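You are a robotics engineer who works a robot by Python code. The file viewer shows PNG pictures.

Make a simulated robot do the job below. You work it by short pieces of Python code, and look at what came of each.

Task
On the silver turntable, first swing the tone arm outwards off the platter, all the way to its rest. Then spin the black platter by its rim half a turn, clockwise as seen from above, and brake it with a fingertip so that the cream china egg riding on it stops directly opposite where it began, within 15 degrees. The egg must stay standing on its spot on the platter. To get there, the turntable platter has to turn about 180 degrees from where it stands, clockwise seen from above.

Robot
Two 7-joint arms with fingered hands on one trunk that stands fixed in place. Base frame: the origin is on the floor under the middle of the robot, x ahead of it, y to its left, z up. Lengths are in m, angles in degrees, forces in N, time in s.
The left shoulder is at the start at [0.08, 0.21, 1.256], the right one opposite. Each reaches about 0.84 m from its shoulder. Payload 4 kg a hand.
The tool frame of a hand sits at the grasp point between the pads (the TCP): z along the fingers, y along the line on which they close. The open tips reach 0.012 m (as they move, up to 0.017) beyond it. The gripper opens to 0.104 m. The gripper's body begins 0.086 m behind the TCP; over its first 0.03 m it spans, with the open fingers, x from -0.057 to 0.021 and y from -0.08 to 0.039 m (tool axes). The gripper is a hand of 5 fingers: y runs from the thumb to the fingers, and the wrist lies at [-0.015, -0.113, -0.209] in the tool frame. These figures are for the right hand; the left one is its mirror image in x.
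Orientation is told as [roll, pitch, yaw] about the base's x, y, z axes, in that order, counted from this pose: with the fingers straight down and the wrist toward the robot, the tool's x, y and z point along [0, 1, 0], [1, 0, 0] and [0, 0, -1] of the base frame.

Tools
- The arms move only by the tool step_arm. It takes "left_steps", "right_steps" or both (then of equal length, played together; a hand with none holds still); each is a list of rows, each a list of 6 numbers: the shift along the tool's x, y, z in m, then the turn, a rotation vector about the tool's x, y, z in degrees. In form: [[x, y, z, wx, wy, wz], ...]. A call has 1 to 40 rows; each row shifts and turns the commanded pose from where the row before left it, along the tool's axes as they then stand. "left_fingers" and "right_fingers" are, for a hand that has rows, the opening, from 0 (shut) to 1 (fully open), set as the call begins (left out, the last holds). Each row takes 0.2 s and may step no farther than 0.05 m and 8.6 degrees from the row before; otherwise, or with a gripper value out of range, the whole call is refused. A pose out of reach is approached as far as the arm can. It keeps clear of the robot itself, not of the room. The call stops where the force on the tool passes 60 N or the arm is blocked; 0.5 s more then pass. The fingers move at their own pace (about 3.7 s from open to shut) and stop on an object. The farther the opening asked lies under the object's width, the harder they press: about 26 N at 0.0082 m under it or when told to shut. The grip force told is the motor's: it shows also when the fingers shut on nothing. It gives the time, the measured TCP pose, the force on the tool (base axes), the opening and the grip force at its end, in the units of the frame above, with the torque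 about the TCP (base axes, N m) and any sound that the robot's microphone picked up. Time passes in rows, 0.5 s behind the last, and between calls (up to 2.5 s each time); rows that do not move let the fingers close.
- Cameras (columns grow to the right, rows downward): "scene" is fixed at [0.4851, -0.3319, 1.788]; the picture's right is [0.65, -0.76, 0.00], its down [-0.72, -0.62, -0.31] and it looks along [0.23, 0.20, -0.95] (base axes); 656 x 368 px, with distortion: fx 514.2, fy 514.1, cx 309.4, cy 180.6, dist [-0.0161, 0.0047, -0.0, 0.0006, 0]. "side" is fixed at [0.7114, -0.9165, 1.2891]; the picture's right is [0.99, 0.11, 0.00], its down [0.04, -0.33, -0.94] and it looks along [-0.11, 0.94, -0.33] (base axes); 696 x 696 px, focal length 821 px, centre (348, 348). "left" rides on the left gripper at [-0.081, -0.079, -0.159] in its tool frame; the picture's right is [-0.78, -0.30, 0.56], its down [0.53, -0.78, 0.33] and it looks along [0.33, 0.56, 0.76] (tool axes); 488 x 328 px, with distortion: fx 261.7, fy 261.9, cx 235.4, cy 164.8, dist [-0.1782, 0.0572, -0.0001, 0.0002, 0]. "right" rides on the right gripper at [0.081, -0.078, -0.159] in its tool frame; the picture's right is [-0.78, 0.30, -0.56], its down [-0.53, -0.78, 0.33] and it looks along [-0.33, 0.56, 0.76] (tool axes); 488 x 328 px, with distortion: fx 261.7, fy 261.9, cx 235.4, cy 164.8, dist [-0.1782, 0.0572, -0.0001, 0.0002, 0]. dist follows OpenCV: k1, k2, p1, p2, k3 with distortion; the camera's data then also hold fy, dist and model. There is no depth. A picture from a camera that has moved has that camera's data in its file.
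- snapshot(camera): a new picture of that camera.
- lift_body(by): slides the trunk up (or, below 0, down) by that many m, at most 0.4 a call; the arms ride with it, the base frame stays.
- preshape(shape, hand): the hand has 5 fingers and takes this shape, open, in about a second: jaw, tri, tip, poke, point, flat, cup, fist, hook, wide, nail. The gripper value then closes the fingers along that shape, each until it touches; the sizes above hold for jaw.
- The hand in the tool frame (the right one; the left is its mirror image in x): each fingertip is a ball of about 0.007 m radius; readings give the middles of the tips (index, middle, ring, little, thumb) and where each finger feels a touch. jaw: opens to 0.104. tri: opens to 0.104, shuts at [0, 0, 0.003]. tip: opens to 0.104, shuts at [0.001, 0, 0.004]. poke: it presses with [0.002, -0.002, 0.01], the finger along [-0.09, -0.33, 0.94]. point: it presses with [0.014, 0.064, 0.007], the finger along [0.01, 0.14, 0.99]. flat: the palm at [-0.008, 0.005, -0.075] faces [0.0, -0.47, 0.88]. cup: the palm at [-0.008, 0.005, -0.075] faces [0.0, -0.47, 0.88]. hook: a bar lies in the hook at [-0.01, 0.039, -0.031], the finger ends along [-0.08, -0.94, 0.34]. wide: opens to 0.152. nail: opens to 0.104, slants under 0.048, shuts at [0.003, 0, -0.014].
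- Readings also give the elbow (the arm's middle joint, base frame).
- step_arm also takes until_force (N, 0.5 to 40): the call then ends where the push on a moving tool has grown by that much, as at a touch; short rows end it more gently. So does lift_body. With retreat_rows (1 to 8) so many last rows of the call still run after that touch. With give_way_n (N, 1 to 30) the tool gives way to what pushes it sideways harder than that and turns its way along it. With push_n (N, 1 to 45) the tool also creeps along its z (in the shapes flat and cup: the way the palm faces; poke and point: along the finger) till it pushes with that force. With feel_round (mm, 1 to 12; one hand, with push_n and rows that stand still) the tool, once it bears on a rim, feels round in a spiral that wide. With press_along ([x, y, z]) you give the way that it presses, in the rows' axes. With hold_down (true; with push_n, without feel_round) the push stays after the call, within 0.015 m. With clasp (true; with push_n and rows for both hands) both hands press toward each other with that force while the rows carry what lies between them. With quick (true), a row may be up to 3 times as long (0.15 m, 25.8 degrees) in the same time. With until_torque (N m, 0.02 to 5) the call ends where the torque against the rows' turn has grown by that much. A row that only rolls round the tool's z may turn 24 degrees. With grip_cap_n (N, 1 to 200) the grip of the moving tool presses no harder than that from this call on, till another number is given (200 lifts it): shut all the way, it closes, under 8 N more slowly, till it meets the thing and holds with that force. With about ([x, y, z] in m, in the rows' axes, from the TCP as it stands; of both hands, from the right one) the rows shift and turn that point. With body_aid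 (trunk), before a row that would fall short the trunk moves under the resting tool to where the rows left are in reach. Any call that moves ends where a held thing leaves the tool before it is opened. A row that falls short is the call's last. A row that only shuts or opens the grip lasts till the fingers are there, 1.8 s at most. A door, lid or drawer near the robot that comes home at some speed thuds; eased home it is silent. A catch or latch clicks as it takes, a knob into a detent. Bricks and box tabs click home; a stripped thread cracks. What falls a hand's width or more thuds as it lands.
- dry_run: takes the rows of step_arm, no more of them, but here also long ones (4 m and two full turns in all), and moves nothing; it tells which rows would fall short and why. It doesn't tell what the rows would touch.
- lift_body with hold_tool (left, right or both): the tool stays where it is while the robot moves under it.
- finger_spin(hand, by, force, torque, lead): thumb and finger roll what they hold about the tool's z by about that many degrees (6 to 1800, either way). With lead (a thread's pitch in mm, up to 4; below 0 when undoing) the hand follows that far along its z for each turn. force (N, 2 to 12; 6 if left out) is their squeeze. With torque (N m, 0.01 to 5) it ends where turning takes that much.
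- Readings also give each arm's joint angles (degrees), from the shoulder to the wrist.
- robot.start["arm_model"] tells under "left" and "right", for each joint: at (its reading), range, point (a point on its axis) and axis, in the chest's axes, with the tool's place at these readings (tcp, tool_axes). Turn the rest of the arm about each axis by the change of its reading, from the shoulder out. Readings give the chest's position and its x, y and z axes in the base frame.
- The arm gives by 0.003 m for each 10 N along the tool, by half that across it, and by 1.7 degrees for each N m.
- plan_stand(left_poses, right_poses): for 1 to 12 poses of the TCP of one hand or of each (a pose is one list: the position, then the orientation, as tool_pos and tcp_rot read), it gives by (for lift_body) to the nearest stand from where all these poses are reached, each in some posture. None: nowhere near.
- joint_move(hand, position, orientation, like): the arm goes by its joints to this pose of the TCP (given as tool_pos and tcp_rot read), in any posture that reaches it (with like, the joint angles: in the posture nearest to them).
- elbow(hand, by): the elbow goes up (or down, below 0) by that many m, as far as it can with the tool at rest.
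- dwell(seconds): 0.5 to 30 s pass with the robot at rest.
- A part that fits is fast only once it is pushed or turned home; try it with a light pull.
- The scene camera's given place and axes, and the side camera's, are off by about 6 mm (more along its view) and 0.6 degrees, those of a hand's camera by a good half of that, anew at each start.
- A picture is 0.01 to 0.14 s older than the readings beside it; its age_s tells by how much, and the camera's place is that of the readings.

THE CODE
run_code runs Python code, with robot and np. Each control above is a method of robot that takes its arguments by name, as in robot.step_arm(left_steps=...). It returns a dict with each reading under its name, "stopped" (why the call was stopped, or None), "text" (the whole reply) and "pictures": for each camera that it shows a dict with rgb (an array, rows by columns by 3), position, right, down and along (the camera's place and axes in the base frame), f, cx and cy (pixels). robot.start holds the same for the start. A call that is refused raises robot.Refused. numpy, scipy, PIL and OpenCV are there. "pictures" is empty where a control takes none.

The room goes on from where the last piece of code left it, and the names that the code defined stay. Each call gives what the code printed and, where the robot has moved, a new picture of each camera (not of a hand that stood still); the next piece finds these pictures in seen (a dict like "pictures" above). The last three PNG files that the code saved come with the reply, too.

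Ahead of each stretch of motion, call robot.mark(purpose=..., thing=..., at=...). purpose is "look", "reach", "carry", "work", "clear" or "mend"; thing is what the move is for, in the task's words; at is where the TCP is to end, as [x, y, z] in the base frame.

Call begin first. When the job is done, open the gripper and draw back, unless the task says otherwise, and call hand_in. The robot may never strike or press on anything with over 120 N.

Request:
begin()

```text
The code runs in /workdir/runs/start0.
clock: 0.0
left_tool_pos: [0.5286, -0.0054, 1.1417]
left_tcp_rot: [0.1, 0.1, 0.1]
left_ft_force: [0.8, 1.2, 0.0]
left_torque: [0.02, 0.04, -0.03]
left_grip_width: 0.1035
left_grasp_force: 0.0
left_shape: jaw
left_fingertips: [[-0.0069, 0.0573, 0.0028], [0.0111, 0.0593, 0.0048], [0.0281, 0.0593, -0.0003], [0.043, 0.0573, -0.0189], [0.0001, -0.0584, 0.0027]]
left_joint angles: [-5.5, 66.5, -36.1, 89.8, 15.6, -115.4, 43.1]
left_elbow: [0.3477, 0.1963, 1.1209]
right_tool_pos: [0.4574, -0.3723, 1.2003]
right_tcp_rot: [0.1, 0.1, 0.0]
right_ft_force: [-0.1, -0.2, -0.8]
right_torque: [0.0, 0.05, 0.03]
right_grip_width: 0.1034
right_grasp_force: 0.1
right_shape: jaw
right_fingertips: [[0.0065, 0.0583, 0.0032], [-0.0113, 0.0592, 0.0042], [-0.0282, 0.059, 0.0005], [-0.0434, 0.0567, -0.019], [0.0001, -0.0593, 0.0024]]
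right_joint angles: [65.7, 76.0, -37.4, 101.3, 66.4, -108.3, 15.1]
right_elbow: [0.1877, -0.4756, 1.1677]
trunk travel left (down, up): [-0.631, 0.209]
chest position: [0.0031, -0.0013, 1.2556]
chest axes: [[1.0, -0.0002, -0.0027], [0.0002, 1.0, 0.0013], [0.0027, -0.0013, 1.0]]
at 0 s; pictures: scene, right, left, side
```

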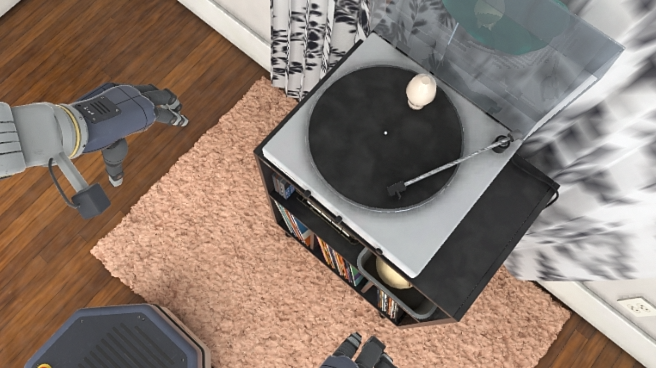

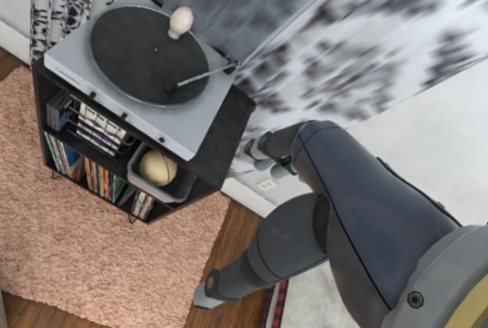

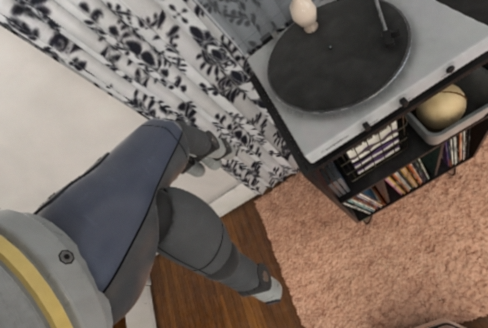

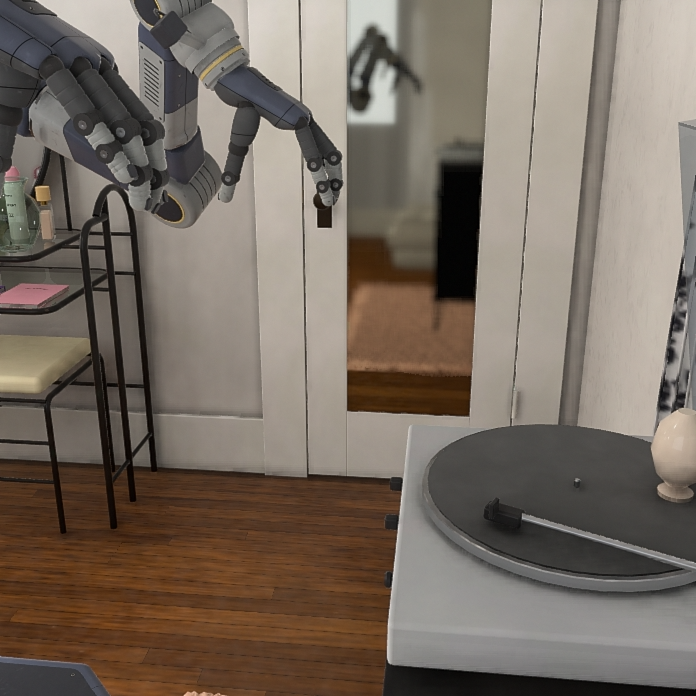

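```python
import numpy as np, cv2
from PIL import Image
S=robot.start
print(S.keys())
P=S['pictures']
for k,v in P.items():
    print(k,{a:b for a,b in v.items() if a!='rgb'})
print(S['arm_model'])
def crop(p,box,s,name):
    im=Image.fromarray(np.asarray(p['rgb']).astype(np.uint8)).crop(box)
    im=im.resize((im.width*s,im.height*s),Image.BICUBIC); im.save(name)
crop(P['scene'],(240,20,580,300),4,'a.png')
crop(P['side'],(376,380,696,696),4,'b.png')
crop(P['right'],(30,0,270,180),5,'c.png')
```

```text
dict_keys(['stopped', 'text', 'clock', 'left_tool_pos', 'left_tcp_rot', 'left_ft_force', 'left_torque', 'left_grip_width', 'left_grasp_force', 'left_shape', 'left_fingertips', 'left_joint angles', 'left_elbow', 'right_tool_pos', 'right_tcp_rot', 'right_ft_force', 'right_torque', 'right_grip_width', 'right_grasp_force', 'right_shape', 'right_fingertips', 'right_joint angles', 'right_elbow', 'trunk travel left (down, up)', 'chest position', 'chest axes', 'pictures', 'arm_model'])
scene {'position': array([ 0.4851, -0.3319,  1.788 ]), 'right': array([ 0.6493, -0.7605,  0.    ]), 'down': array([-0.7236, -0.6178, -0.308 ]), 'along': array([ 0.2342,  0.2   , -0.9514]), 'f': 514.2, 'cx': 309.4, 'cy': 180.6, 'fy': 514.1, 'dist': array([-0.0161,  0.0047, -0.    ,  0.0006,  0.    ]), 'model': 'radial', 'age_s': 0.104}
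right {'position': array([ 0.3788, -0.2905,  1.3595]), 'right': array([ 0.2953, -0.7764,  0.5566]), 'down': array([-0.7782, -0.5335, -0.3313]), 'along': array([ 0.5542, -0.3354, -0.7618]), 'f': 261.7, 'cx': 235.4, 'cy': 164.8, 'fy': 261.9, 'dist': array([-1.782e-01,  5.720e-02, -1.000e-04,  2.000e-04,  0.000e+00]), 'model': 'radial', 'age_s': 0.101}
left {'position': array([ 0.4481, -0.0855,  1.2998]), 'right': array([-0.2956, -0.7755, -0.5578]), 'down': array([-0.777 ,  0.5348, -0.3321]), 'along': array([ 0.5559,  0.3352, -0.7606]), 'f': 261.7, 'cx': 235.4, 'cy': 164.8, 'fy': 261.9, 'dist': array([-1.782e-01,  5.720e-02, -1.000e-04,  2.000e-04,  0.000e+00]), 'model': 'radial', 'age_s': 0.101}
side {'position': array([ 0.7114, -0.9165,  1.2891]), 'right': array([0.9937, 0.1124, 0.    ]), 'down': array([ 0.0372, -0.3288, -0.9437]), 'along': array([-0.1061,  0.9377, -0.3309]), 'f': 821.2, 'cx': 348.0, 'cy': 348.0, 'age_s': 0.081}
{'left': {'at': [-5.51, 66.54, -36.07, 89.8, 15.65, -115.42, 43.12], 'range': [[-107.0, 107.0], [-66.0, 124.0], [-147.0, 147.0], [2.0, 147.0], [-164.0, 164.0], [-115.0, 115.0], [-172.0, 172.0]], 'point': [[0.0764, 0.2117, 0.07], [0.0766, 0.2116, 0.0], [0.1589, 0.2037, -0.0356], [0.3456, 0.1974, -0.1335], [0.3528, 0.1399, -0.0543], [0.4069, 0.0142, 0.097], [0.4492, 0.0141, 0.0413]], 'axis': [[-0.0027, 0.0013, 1.0], [-0.0961, -0.9954, 0.001], [-0.9142, 0.0887, 0.3955], [-0.3095, -0.7828, -0.5399], [-0.2649, 0.6163, -0.7416], [-0.5443, -0.7304, -0.4125], [-0.6052, 0.0014, 0.7961]], 'slides': [False, False, False, False, False, False, False], 'tcp': [0.5212, -0.0011, -0.1117], 'tool_axes': [[0.0002, 1.0, -0.0016], [1.0, -0.0002, 0.0043], [0.0043, -0.0016, -1.0]]}, 'right': {'at': [65.65, 76.02, -37.44, 101.29, 66.39, -108.27, 15.1], 'range': [[-107.0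, 107.0], [-66.0, 124.0], [-147.0, 147.0], [2.0, 147.0], [-164.0, 164.0], [-115.0, 115.0], [-172.0, 172.0]], 'point': [[0.0764, -0.2083, 0.0706], [0.0766, -0.2084, 0.0006], [0.1127, -0.2879, -0.021], [0.1842, -0.4752, -0.0867], [0.2257, -0.4343, -0.0078], [0.336, -0.3836, 0.1562], [0.3783, -0.3837, 0.1005]], 'axis': [[0.0027, -0.0013, -1.0], [-0.9111, -0.4122, -0.0019], [0.4007, -0.8844, -0.2394], [-0.6644, -0.4604, 0.5888], [0.5403, 0.2485, 0.804], [0.2071, -0.9653, 0.1592], [0.6051, -0.0015, -0.7961]], 'slides': [False, False, False, False, False, False, False], 'tcp': [0.4503, -0.369, -0.0526], 'tool_axes': [[0.0003, 1.0, -0.0016], [1.0, -0.0003, 0.0042], [0.0042, -0.0016, -1.0]]}}
at 0 s; pictures: a.png, b.png, c.png
```

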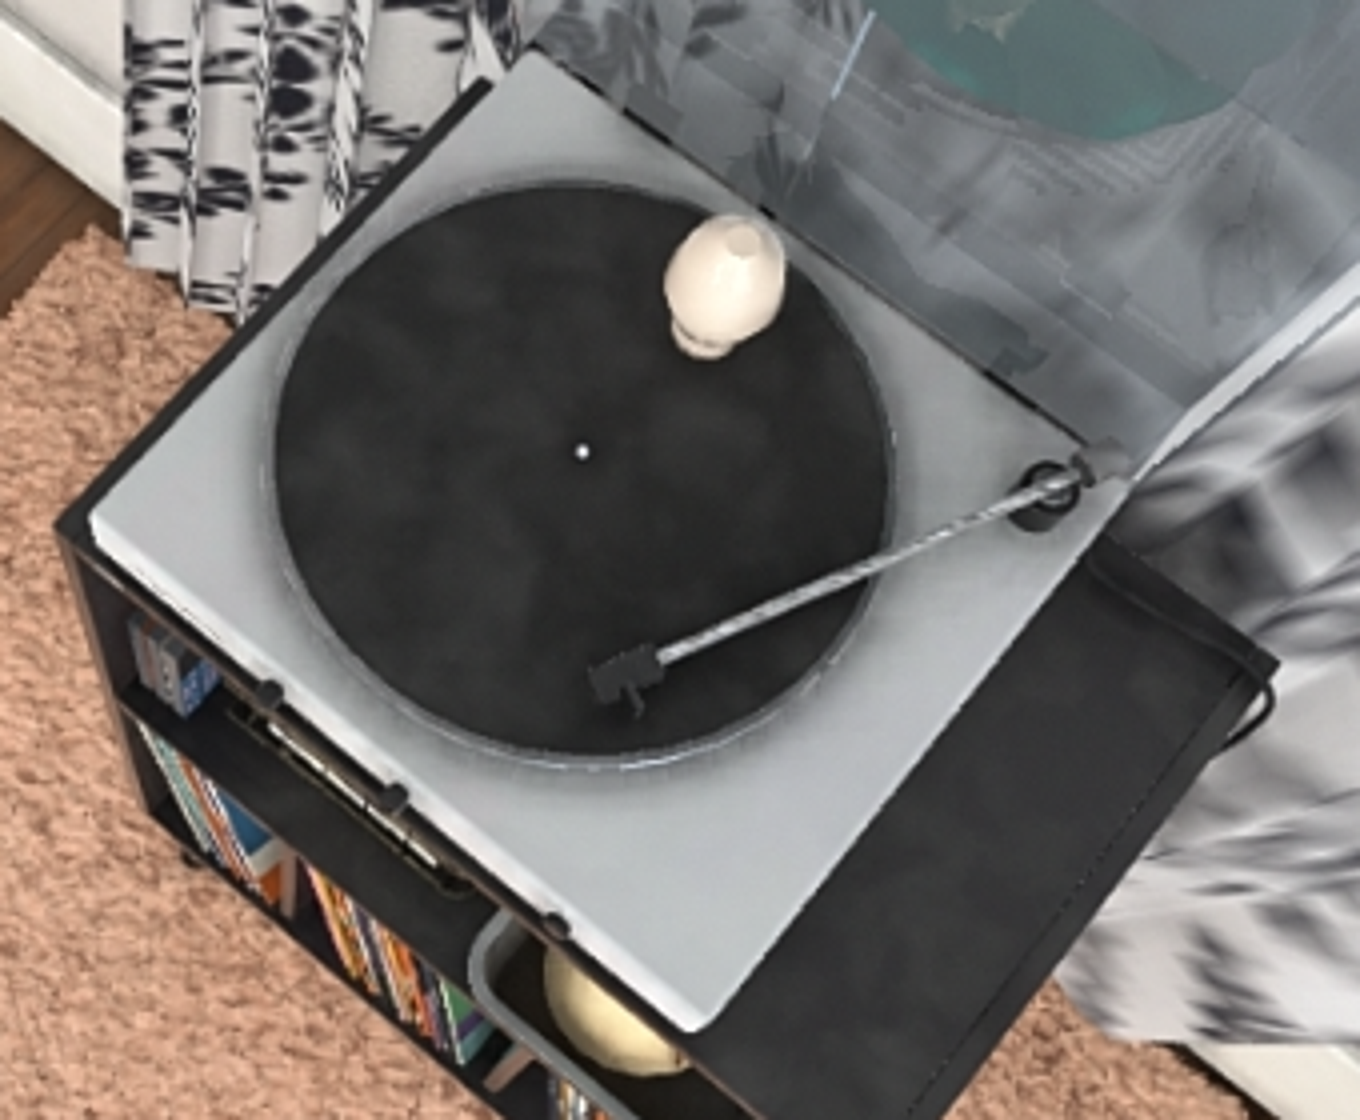

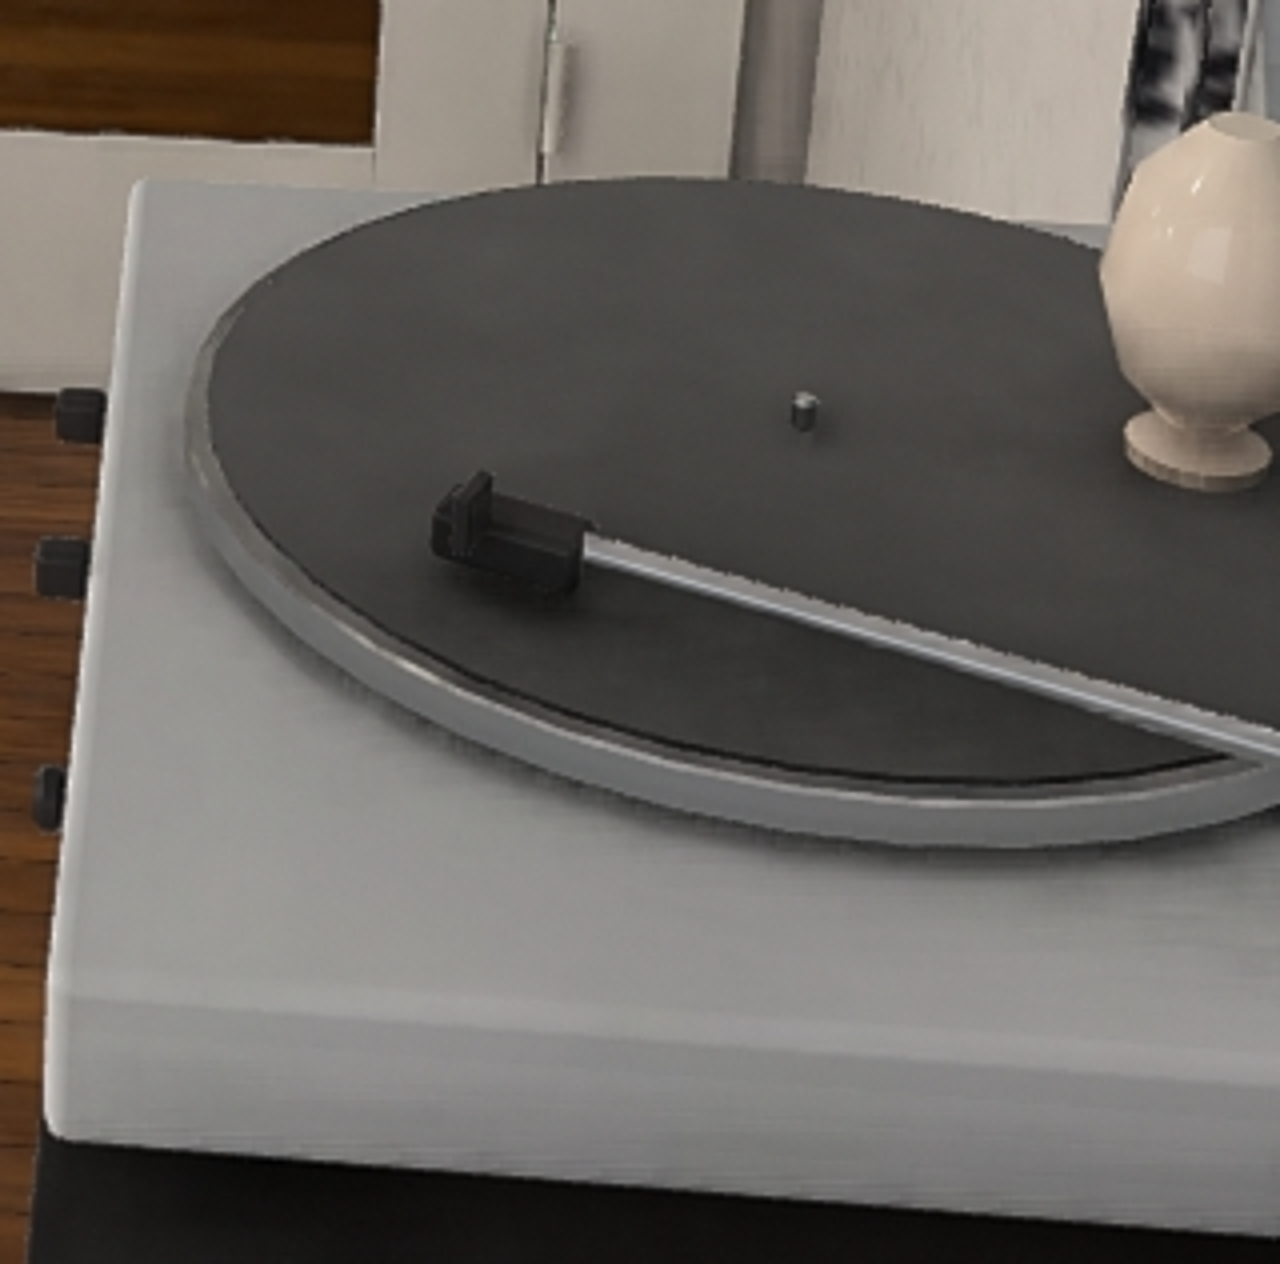

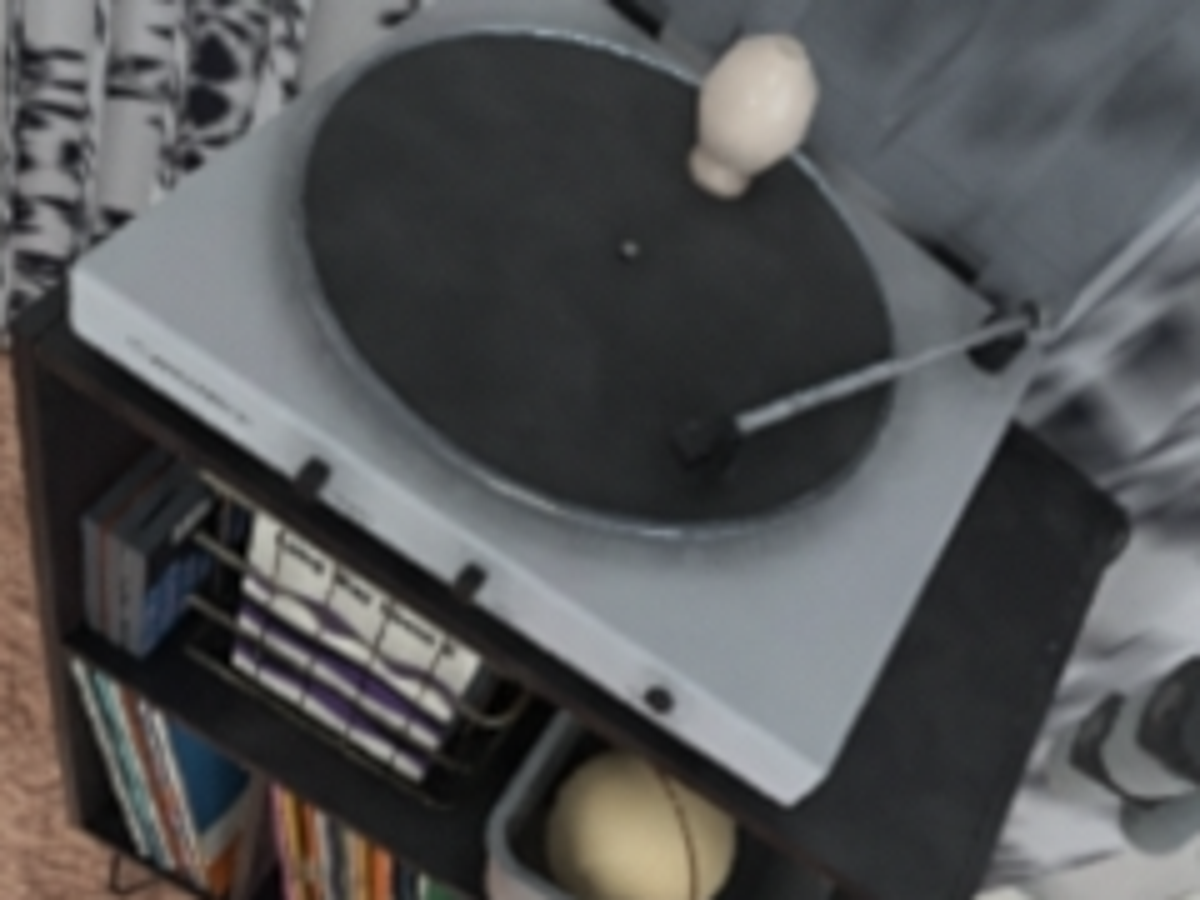

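```python
def Kd(p):
    K=np.array([[p['f'],0,p['cx']],[0,p.get('fy',p['f']),p['cy']],[0,0,1.]])
    return K,np.array(p.get('dist',np.zeros(5)),float)
def Rc(p): return np.array([p['right'],p['down'],p['along']],float)
def ray(p,uv):
    K,d=Kd(p)
    n=cv2.undistortPoints(np.array([[uv]],float),K,d)[0,0]
    v=Rc(p).T@np.array([n[0],n[1],1]); return np.array(p['position'],float),v/np.linalg.norm(v)
def proj(p,X):
    K,d=Kd(p); X=np.atleast_2d(X).astype(float)
    c=(X-p['position'])@Rc(p).T
    return cv2.projectPoints(c,np.zeros(3),np.zeros(3),K,d)[0][:,0]
def tri(obs):
    A=np.zeros((3,3));b=np.zeros(3)
    for p,uv in obs:
        o,v=ray(p,uv);M=np.eye(3)-np.outer(v,v);A+=M;b+=M@o
    X=np.linalg.solve(A,b)
    return X,[np.round(proj(p,X)[0]-uv,1) for p,uv in obs]
def onz(p,uv,z):
    o,v=ray(p,uv); return o+v*(z-o[2])/v[2]
def avg(cam,n=8):
    L=[]
    for i in range(n):
        r=robot.snapshot(camera=cam); p=r['pictures'][cam]; L.append(p['rgb'].astype(float))
    q=dict(p); q['rgb']=np.mean(L,0); return q
A0={c:avg(c) for c in ['scene','side','right','left']}
def crop(p,box,s,name,gam=1.0):
    a=np.asarray(p['rgb']).astype(float)
    a=255*(a/255)**gam
    im=Image.fromarray(a.clip(0,255).astype(np.uint8)).crop(box)
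    im=im.resize((im.width*s,im.height*s),Image.BICUBIC); im.save(name)
sc=lambda x,y:(240+x/4-.5,20+y/4-.5)
sd=lambda x,y:(376+x/4-.5,380+y/4-.5)
rr=lambda x,y:(30+x/5-.5,y/5-.5)
np.set_printoptions(precision=4,suppress=True)
print('spindle',tri([(P['scene'],sc(582,451)),(P['side'],sd(805,399)),(P['right'],rr(630,248))]))
print('spindle',tri([(P['scene'],sc(582,451)),(P['side'],sd(805,399))]))
print('eggtop',tri([(P['scene'],sc(741,238)),(P['side'],sd(1245,126)),(P['right'],rr(785,48))]))
print('tube end',tri([(P['scene'],sc(660,657)),(P['side'],sd(585,546)),(P['right'],rr(740,422))]))
print('corner FL',tri([(P['scene'],sc(92,515)),(P['side'],sd(135,182)),(P['right'],rr(73,268))]))
print('corner FR',tri([(P['scene'],sc(700,1022)),(P['side'],sd(58,985)),(P['right'],rr(820,775))]))
crop(A0['scene'],(370,120,540,225),8,'a.png',0.6)
crop(A0['side'],(465,470,595,550),10,'b.png',0.6)
crop(A0['left'],(240,0,488,180),5,'c.png',0.7)
print(robot.snapshot(camera='scene')['text'])
```

```text
spindle (array([ 0.8553, -0.1944,  0.9091]), [array([-2.1,  3.9]), array([5. , 0.7]), array([ 0.3, -2.1])])
spindle (array([ 0.8563, -0.1935,  0.9116]), [array([-2. ,  2.7]), array([ 6.2, -2.1])])
eggtop (array([ 0.9467, -0.1968,  0.9859]), [array([-2.7,  4.1]), array([5.8, 0.7]), array([ 0.5, -2.3])])
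tube end (array([ 0.7958, -0.283 ,  0.9186]), [array([-2.1,  4. ]), array([ 6.3, -0.3]), array([ 0.1, -1.5])])
corner FL (array([ 0.6895, -0.0359,  0.8854]), [array([-2.3,  4.3]), array([4.7, 0.4]), array([ 0.4, -2.3])])
corner FR (array([ 0.6883, -0.3963,  0.8828]), [array([-1.4,  3.9]), array([4.7, 0.3]), array([-0. , -1.8])])
taken
at 0 s; pictures: a.png, b.png, c.png
```

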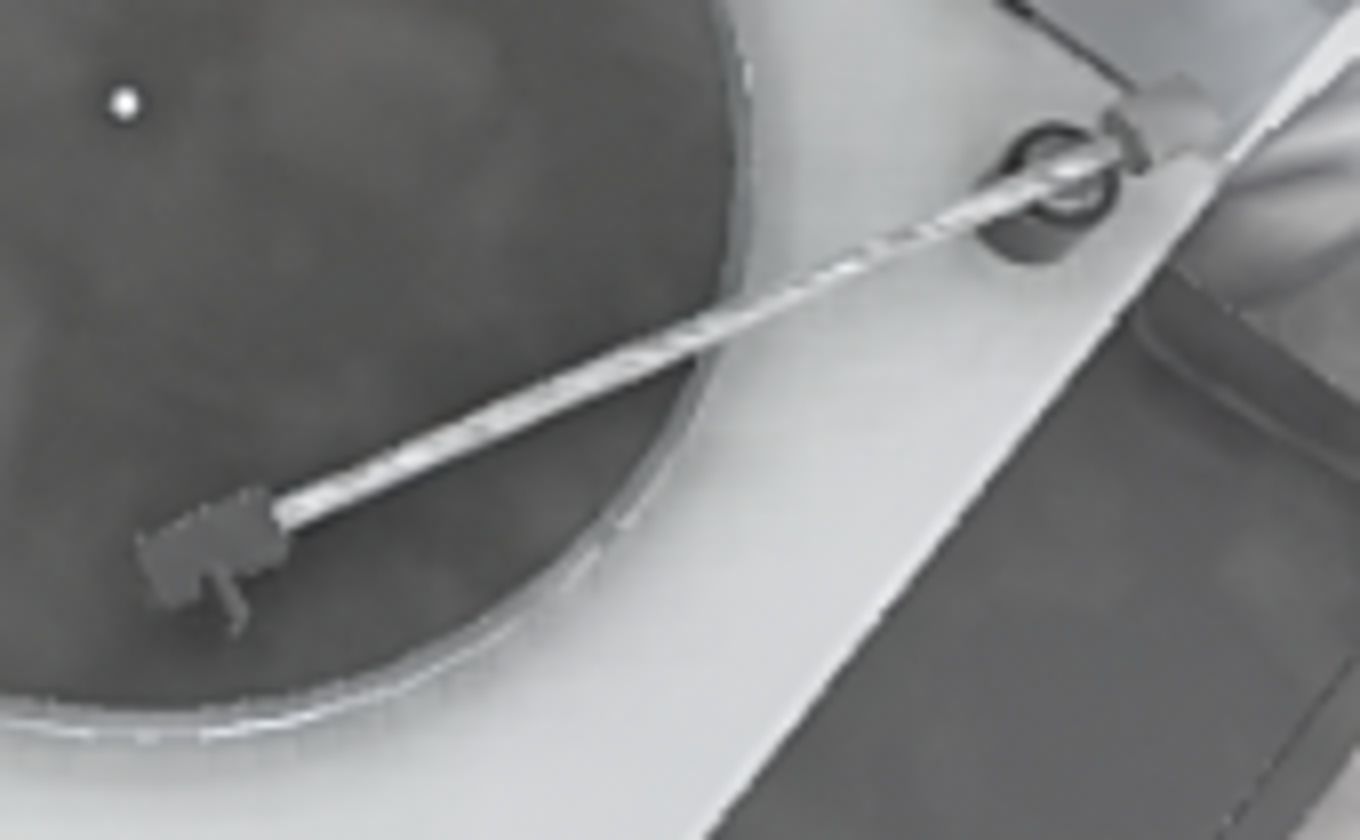

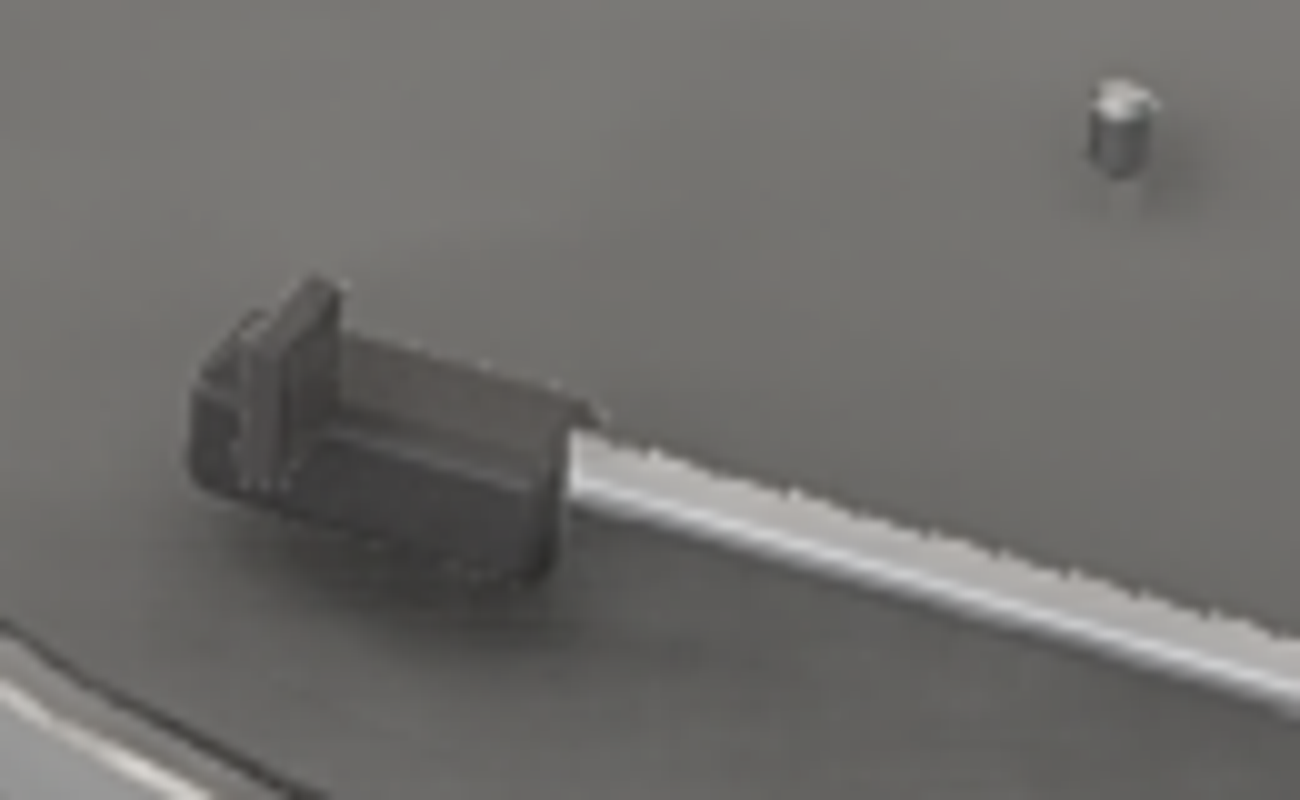

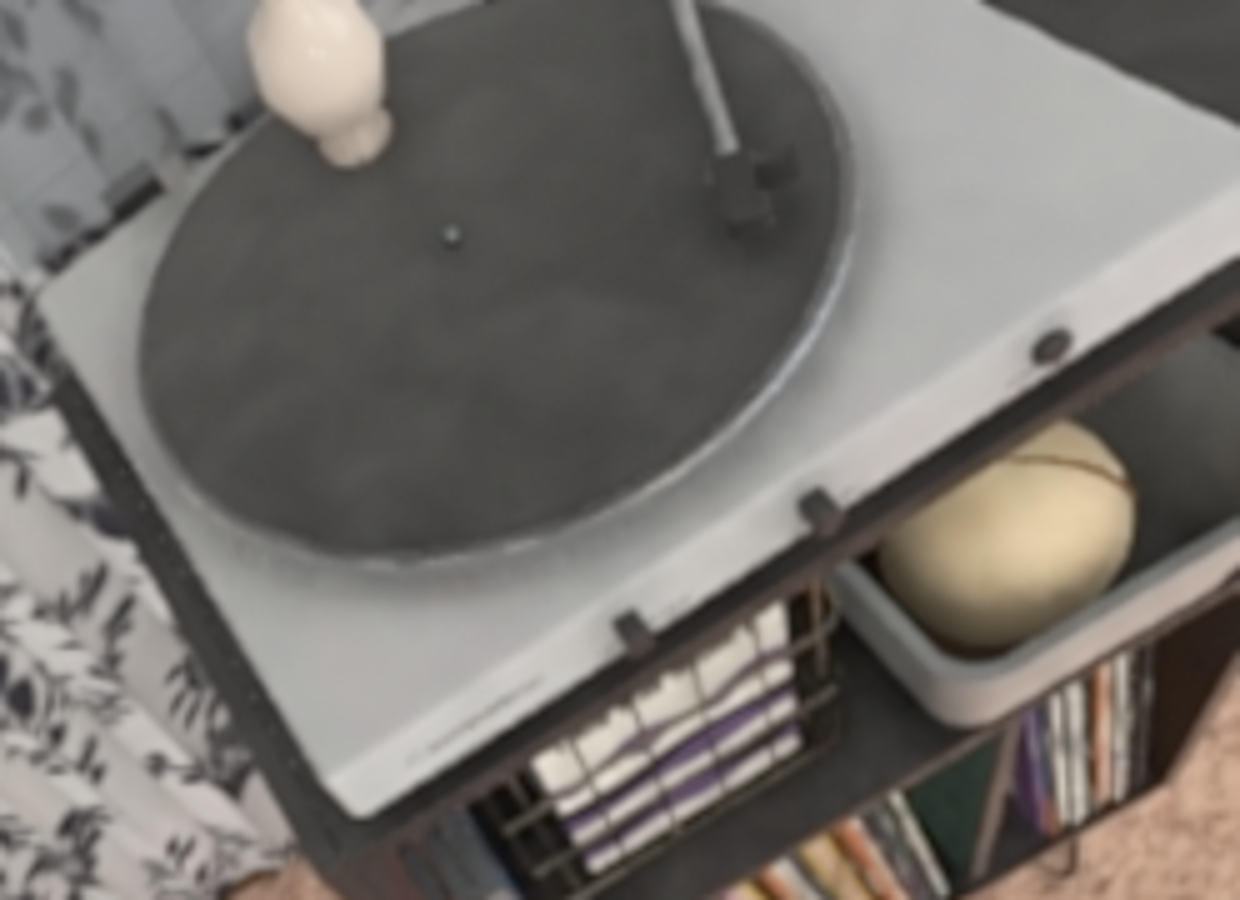

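```python
from scipy.spatial.transform import Rotation as Rot
R0=np.array([[0,1,0],[1,0,0],[0,0,-1.]]).T
def Rt(rpy): return Rot.from_euler('xyz',rpy,degrees=True).as_matrix()@R0
def tips(r,h): return np.array(r[h+'_tool_pos'])+np.array(r[h+'_fingertips'])@Rt(r[h+'_tcp_rot']).T
def over(p,box,s,name,pts=(),gam=1.0,rad=None,lines=()):
    a=255*(np.asarray(p['rgb']).astype(float)/255)**gam
    im=Image.fromarray(a.clip(0,255).astype(np.uint8)).crop(box)
    im=np.array(im.resize((im.width*s,im.height*s),Image.BICUBIC))
    f=lambda uv:(int(round((uv[0]+.5-box[0])*s)),int(round((uv[1]+.5-box[1])*s)))
    for X in pts:
        uv=proj(p,X)[0]
        cv2.circle(im,f(uv),2,(255,0,0),-1)
        if rad: cv2.circle(im,f(uv),int(s*rad*p['f']/((X-p['position'])@p['along'])),(255,0,0),1)
    for L in lines:
        cv2.polylines(im,[np.array([f(u) for u in proj(p,L)],np.int32)],False,(0,255,0),1)
    Image.fromarray(im).save(name)
T=np.vstack([tips(S,'left'),tips(S,'right')]);print(T)
over(A0['scene'],(80,70,210,200),9,'a.png',T,0.7,0.007)
over(A0['side'],(80,120,360,230),5,'b.png',T,0.7,0.007)
over(A0['right'],(170,110,330,320),6,'c.png',T[5:],0.7,0.007)
```

```text
[[ 0.5859 -0.0122  1.1388]
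 [ 0.5879  0.0058  1.1368]
 [ 0.5879  0.0228  1.1419]
 [ 0.5859  0.0377  1.1606]
 [ 0.4702 -0.0054  1.1391]
 [ 0.5157 -0.3658  1.197 ]
 [ 0.5166 -0.3836  1.196 ]
 [ 0.5164 -0.4005  1.1996]
 [ 0.5141 -0.4157  1.2191]
 [ 0.3981 -0.3722  1.198 ]]
at 0 s; pictures: a.png, b.png, c.png
```

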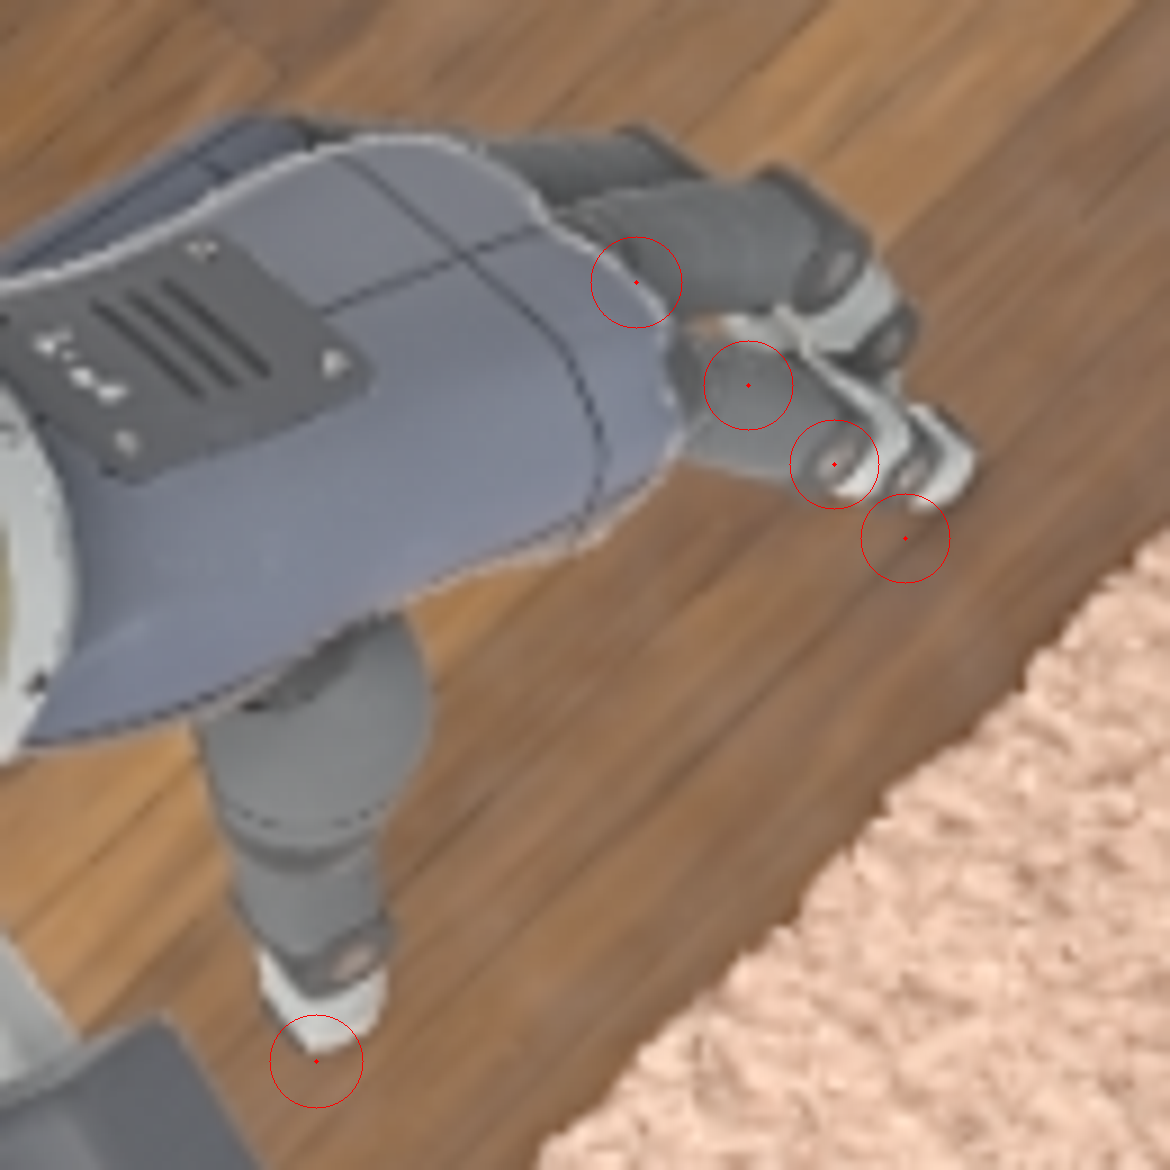

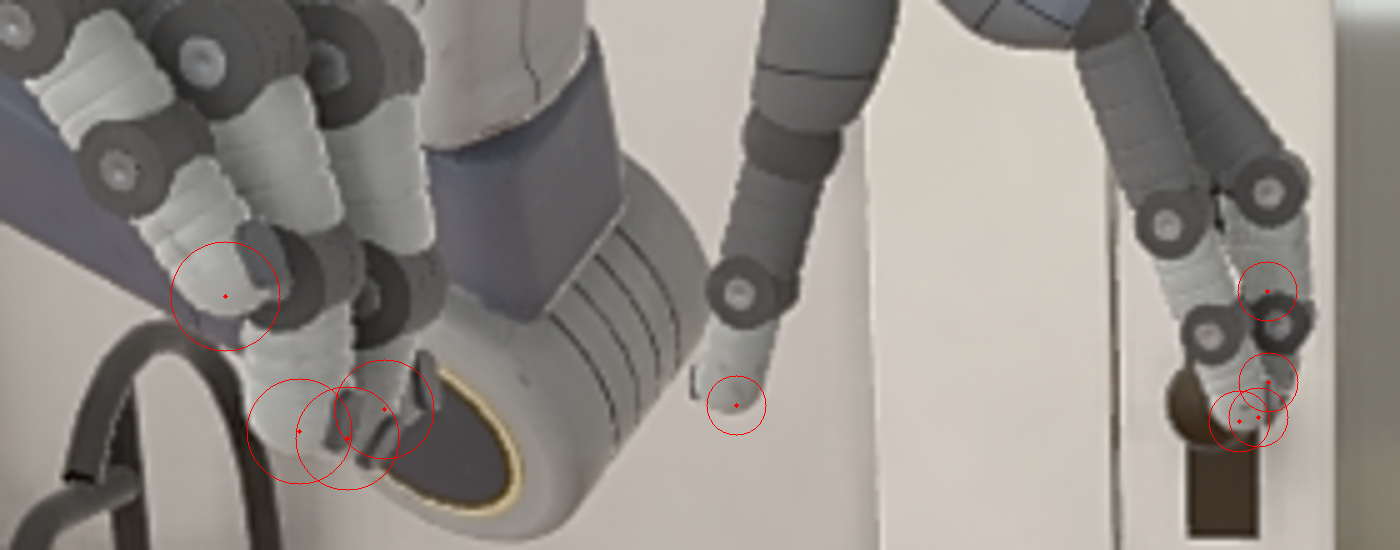

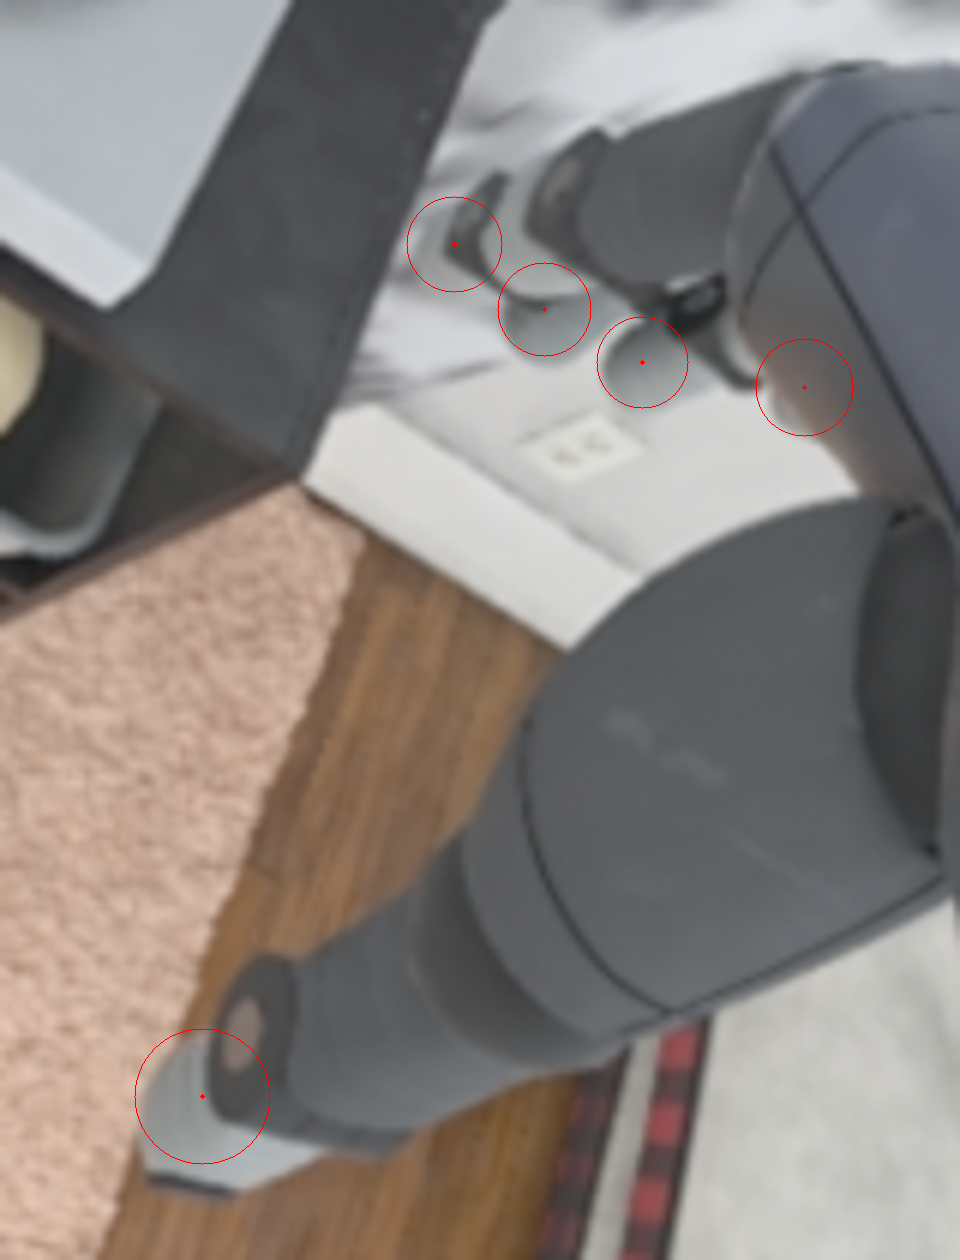

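```python
from scipy.optimize import least_squares
ll=lambda x,y:(240+x/5-.5,y/5-.5)
s9=lambda x,y:(80+x/9-.5,70+y/9-.5)
d5=lambda x,y:(80+x/5-.5,120+y/5-.5)
r6=lambda x,y:(170+x/6-.5,110+y/6-.5)
cams=['scene','side','right','left']
feat={
 'spindle':[('scene',P['scene'],sc(582,451),.4),('side',P['side'],sd(805,400),.5),('right',P['right'],rr(630,248),.4),('left',P['left'],ll(451,234),.4)],
 'eggtop':[('scene',P['scene'],sc(741,238),.6),('side',P['side'],sd(1245,126),.8),('right',P['right'],rr(785,48),1)],
 'tube':[('scene',P['scene'],sc(660,657),.8),('side',P['side'],sd(585,546),1.5),('right',P['right'],rr(740,422),.8),('left',P['left'],ll(729,153),.8)],
 'FL':[('scene',P['scene'],sc(92,515),1),('side',P['side'],sd(135,182),1),('right',P['right'],rr(73,268),1),('left',P['left'],ll(328,780),1)],
 'FR':[('scene',P['scene'],sc(700,1022),1),('side',P['side'],sd(56,995),2),('right',P['right'],rr(820,775),1)],
 'k1':[('scene',P['scene'],sc(268,692),1),('side',P['side'],sd(80,415),1),('right',P['right'],rr(313,474),.7),('left',P['left'],ll(634,632),.7)],
 'k2':[('scene',P['scene'],sc(394,798),1),('side',P['side'],sd(62,567),1),('right',P['right'],rr(469,581),.7),('left',P['left'],ll(821,510),.7)],
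 'k3':[('scene',P['scene'],sc(556,927),1),('side',P['side'],sd(50,798),1.5),('right',P['right'],rr(658,699),.6),('left',P['left'],ll(1051,346),.6)],
}
known=[('scene',P['scene'],s9(330,1005),T[4],1.2),('scene',P['scene'],s9(922,472),T[0],1.5),
 ('side',P['side'],d5(728,386),T[4],1),('side',P['side'],d5(1235,402),T[0],1),('side',P['side'],d5(218,268),T[8],1.5),('side',P['side'],d5(292,405),T[7],1.5),
 ('right',P['right'],r6(205,1110),T[9],2),('right',P['right'],r6(646,366),T[7],1),('right',P['right'],r6(548,318),T[6],1)]
def corr(p,x):
    q=dict(p);R=Rc(p)
    q['position']=np.array(p['position'])+R.T@x[:3]
    R2=Rot.from_rotvec(x[3:]).as_matrix()@R
    q['right'],q['down'],q['along']=R2;return q
def BA():
    names=list(feat)
    x0=np.concatenate([np.zeros(24)]+[tri([(o[1],o[2]) for o in feat[n]])[0] for n in names])
    def res(x):
        C={c:x[6*i:6*i+6] for i,c in enumerate(cams)};r=[]
        for c in cams:
            k=1 if c in('scene','side') else .6
            r+=list(C[c]/(k*np.array([.004,.004,.007,.007,.007,.007])))
        for j,n in enumerate(names):
            for c,p,uv,s in feat[n]: r+=list((proj(corr(p,C[c]),x[24+3*j:27+3*j])[0]-uv)/s)
        for c,p,uv,X,s in known: r+=list((proj(corr(p,C[c]),X)[0]-uv)/s)
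        return np.array(r)
    o=least_squares(res,x0,x_scale=0.005);cov=np.sqrt(np.diag(np.linalg.inv(o.jac.T@o.jac)))
    C={c:o.x[6*i:6*i+6] for i,c in enumerate(cams)}
    F={n:o.x[24+3*j:27+3*j] for j,n in enumerate(names)}
    print('cost',2*o.cost,len(o.fun)-len(x0));print(C)
    for j,n in enumerate(names):print(n,F[n],cov[24+3*j:27+3*j])
    return C,F
C,F=BA()
Q={c:corr(A0[c],C[c]) for c in cams}
# mat edge
es=[sc(*u) for u in [(276,450),(300,330),(370,250),(470,198),(570,185),(660,196),(850,335),(887,450),(865,590),(780,695),(680,742),(590,753),(470,730),(370,665),(300,565)]]
ed=[sd(*u) for u in [(208,410),(245,305),(420,205),(680,178),(900,198),(1080,245),(255,535),(400,645),(600,725),(800,765),(1000,777),(1200,757)]]
def rs(x):
    return [np.linalg.norm(onz(Q['scene'],u,x[2])[:2]-x[:2])-x[3] for u in es]+[np.linalg.norm(onz(Q['side'],u,x[2])[:2]-x[:2])-x[3] for u in ed]
o=least_squares(rs,[.855,-.194,.9,.145]);print(o.x,np.round(o.fun*1000,1))
cx,cy,zm,rm=o.x
def circ(c,r,z):
    t=np.linspace(0,2*np.pi,120);return np.c_[c[0]+r*np.cos(t),c[1]+r*np.sin(t),np.full(120,z)]
Ls=[circ((cx,cy),rm,zm),circ((cx,cy),rm+.005,zm-.003),circ((cx,cy),rm+.005,zm-.014)]
over(Q['side'],(376,380,696,696),4,'b.png',[F['spindle'],F['tube']],.8,None,Ls)
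over(Q['scene'],(240,20,580,300),4,'a.png',[F['spindle'],F['tube']],.8,None,Ls)
s8=lambda x,y:(370+x/8-.5,120+y/8-.5)
for z in (.915,.92,.925,.93):print('pivot',onz(Q['scene'],s8(1062,172),z),'tube pts',onz(Q['scene'],s8(700,335),z),onz(Q['side'],sd(1275,745),z))
```

```text
cost 15.05434203365722 54
{'scene': array([-0.0008,  0.0019,  0.0044,  0.0101,  0.0042,  0.0014]), 'side': array([-0.0003,  0.0018,  0.0013,  0.0022, -0.0019,  0.0008]), 'right': array([-0.0003, -0.0009,  0.0009,  0.0004,  0.0012,  0.0011]), 'left': array([-0.0016, -0.0017, -0.005 , -0.0047,  0.0015,  0.0013])}
spindle [ 0.8517 -0.1956  0.9061] [0.0019 0.0015 0.0021]
eggtop [ 0.9425 -0.1983  0.9836] [0.0024 0.0019 0.0022]
tube [ 0.7924 -0.2838  0.9154] [0.0019 0.0015 0.0023]
FL [ 0.6861 -0.0374  0.8825] [0.0015 0.002  0.0023]
FR [ 0.6857 -0.3972  0.8782] [0.0019 0.0019 0.0027]
k1 [ 0.6769 -0.1551  0.8695] [0.0015 0.0016 0.0022]
k2 [ 0.6765 -0.2304  0.8695] [0.0015 0.0015 0.0022]
k3 [ 0.6799 -0.3221  0.8691] [0.0016 0.0015 0.0023]
[ 0.8521 -0.1954  0.8987  0.1429] [-1.8  2.   0.7 -0.  -1.1 -0.   1.3 -0.3 -0.4 -0.1 -0.7 -1.  -0.7 -1.6
 -2.3 -0.4 -0.   1.8  0.   0.5 -0.7  2.8  2.6  1.5 -0.3 -1.1 -0.8]
pivot [ 0.9727 -0.369   0.915 ] tube pts [ 0.8873 -0.3296  0.915 ] [ 0.9186 -0.3436  0.915 ]
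pivot [ 0.9699 -0.3688  0.92  ] tube pts [ 0.885  -0.3296  0.92  ] [ 0.9158 -0.3513  0.92  ]
pivot [ 0.9671 -0.3686  0.925 ] tube pts [ 0.8827 -0.3296  0.925 ] [ 0.9131 -0.359   0.925 ]
pivot [ 0.9643 -0.3684  0.93  ] tube pts [ 0.8804 -0.3296  0.93  ] [ 0.9103 -0.3666  0.93  ]
at 0 s; pictures: b.png, a.png
```

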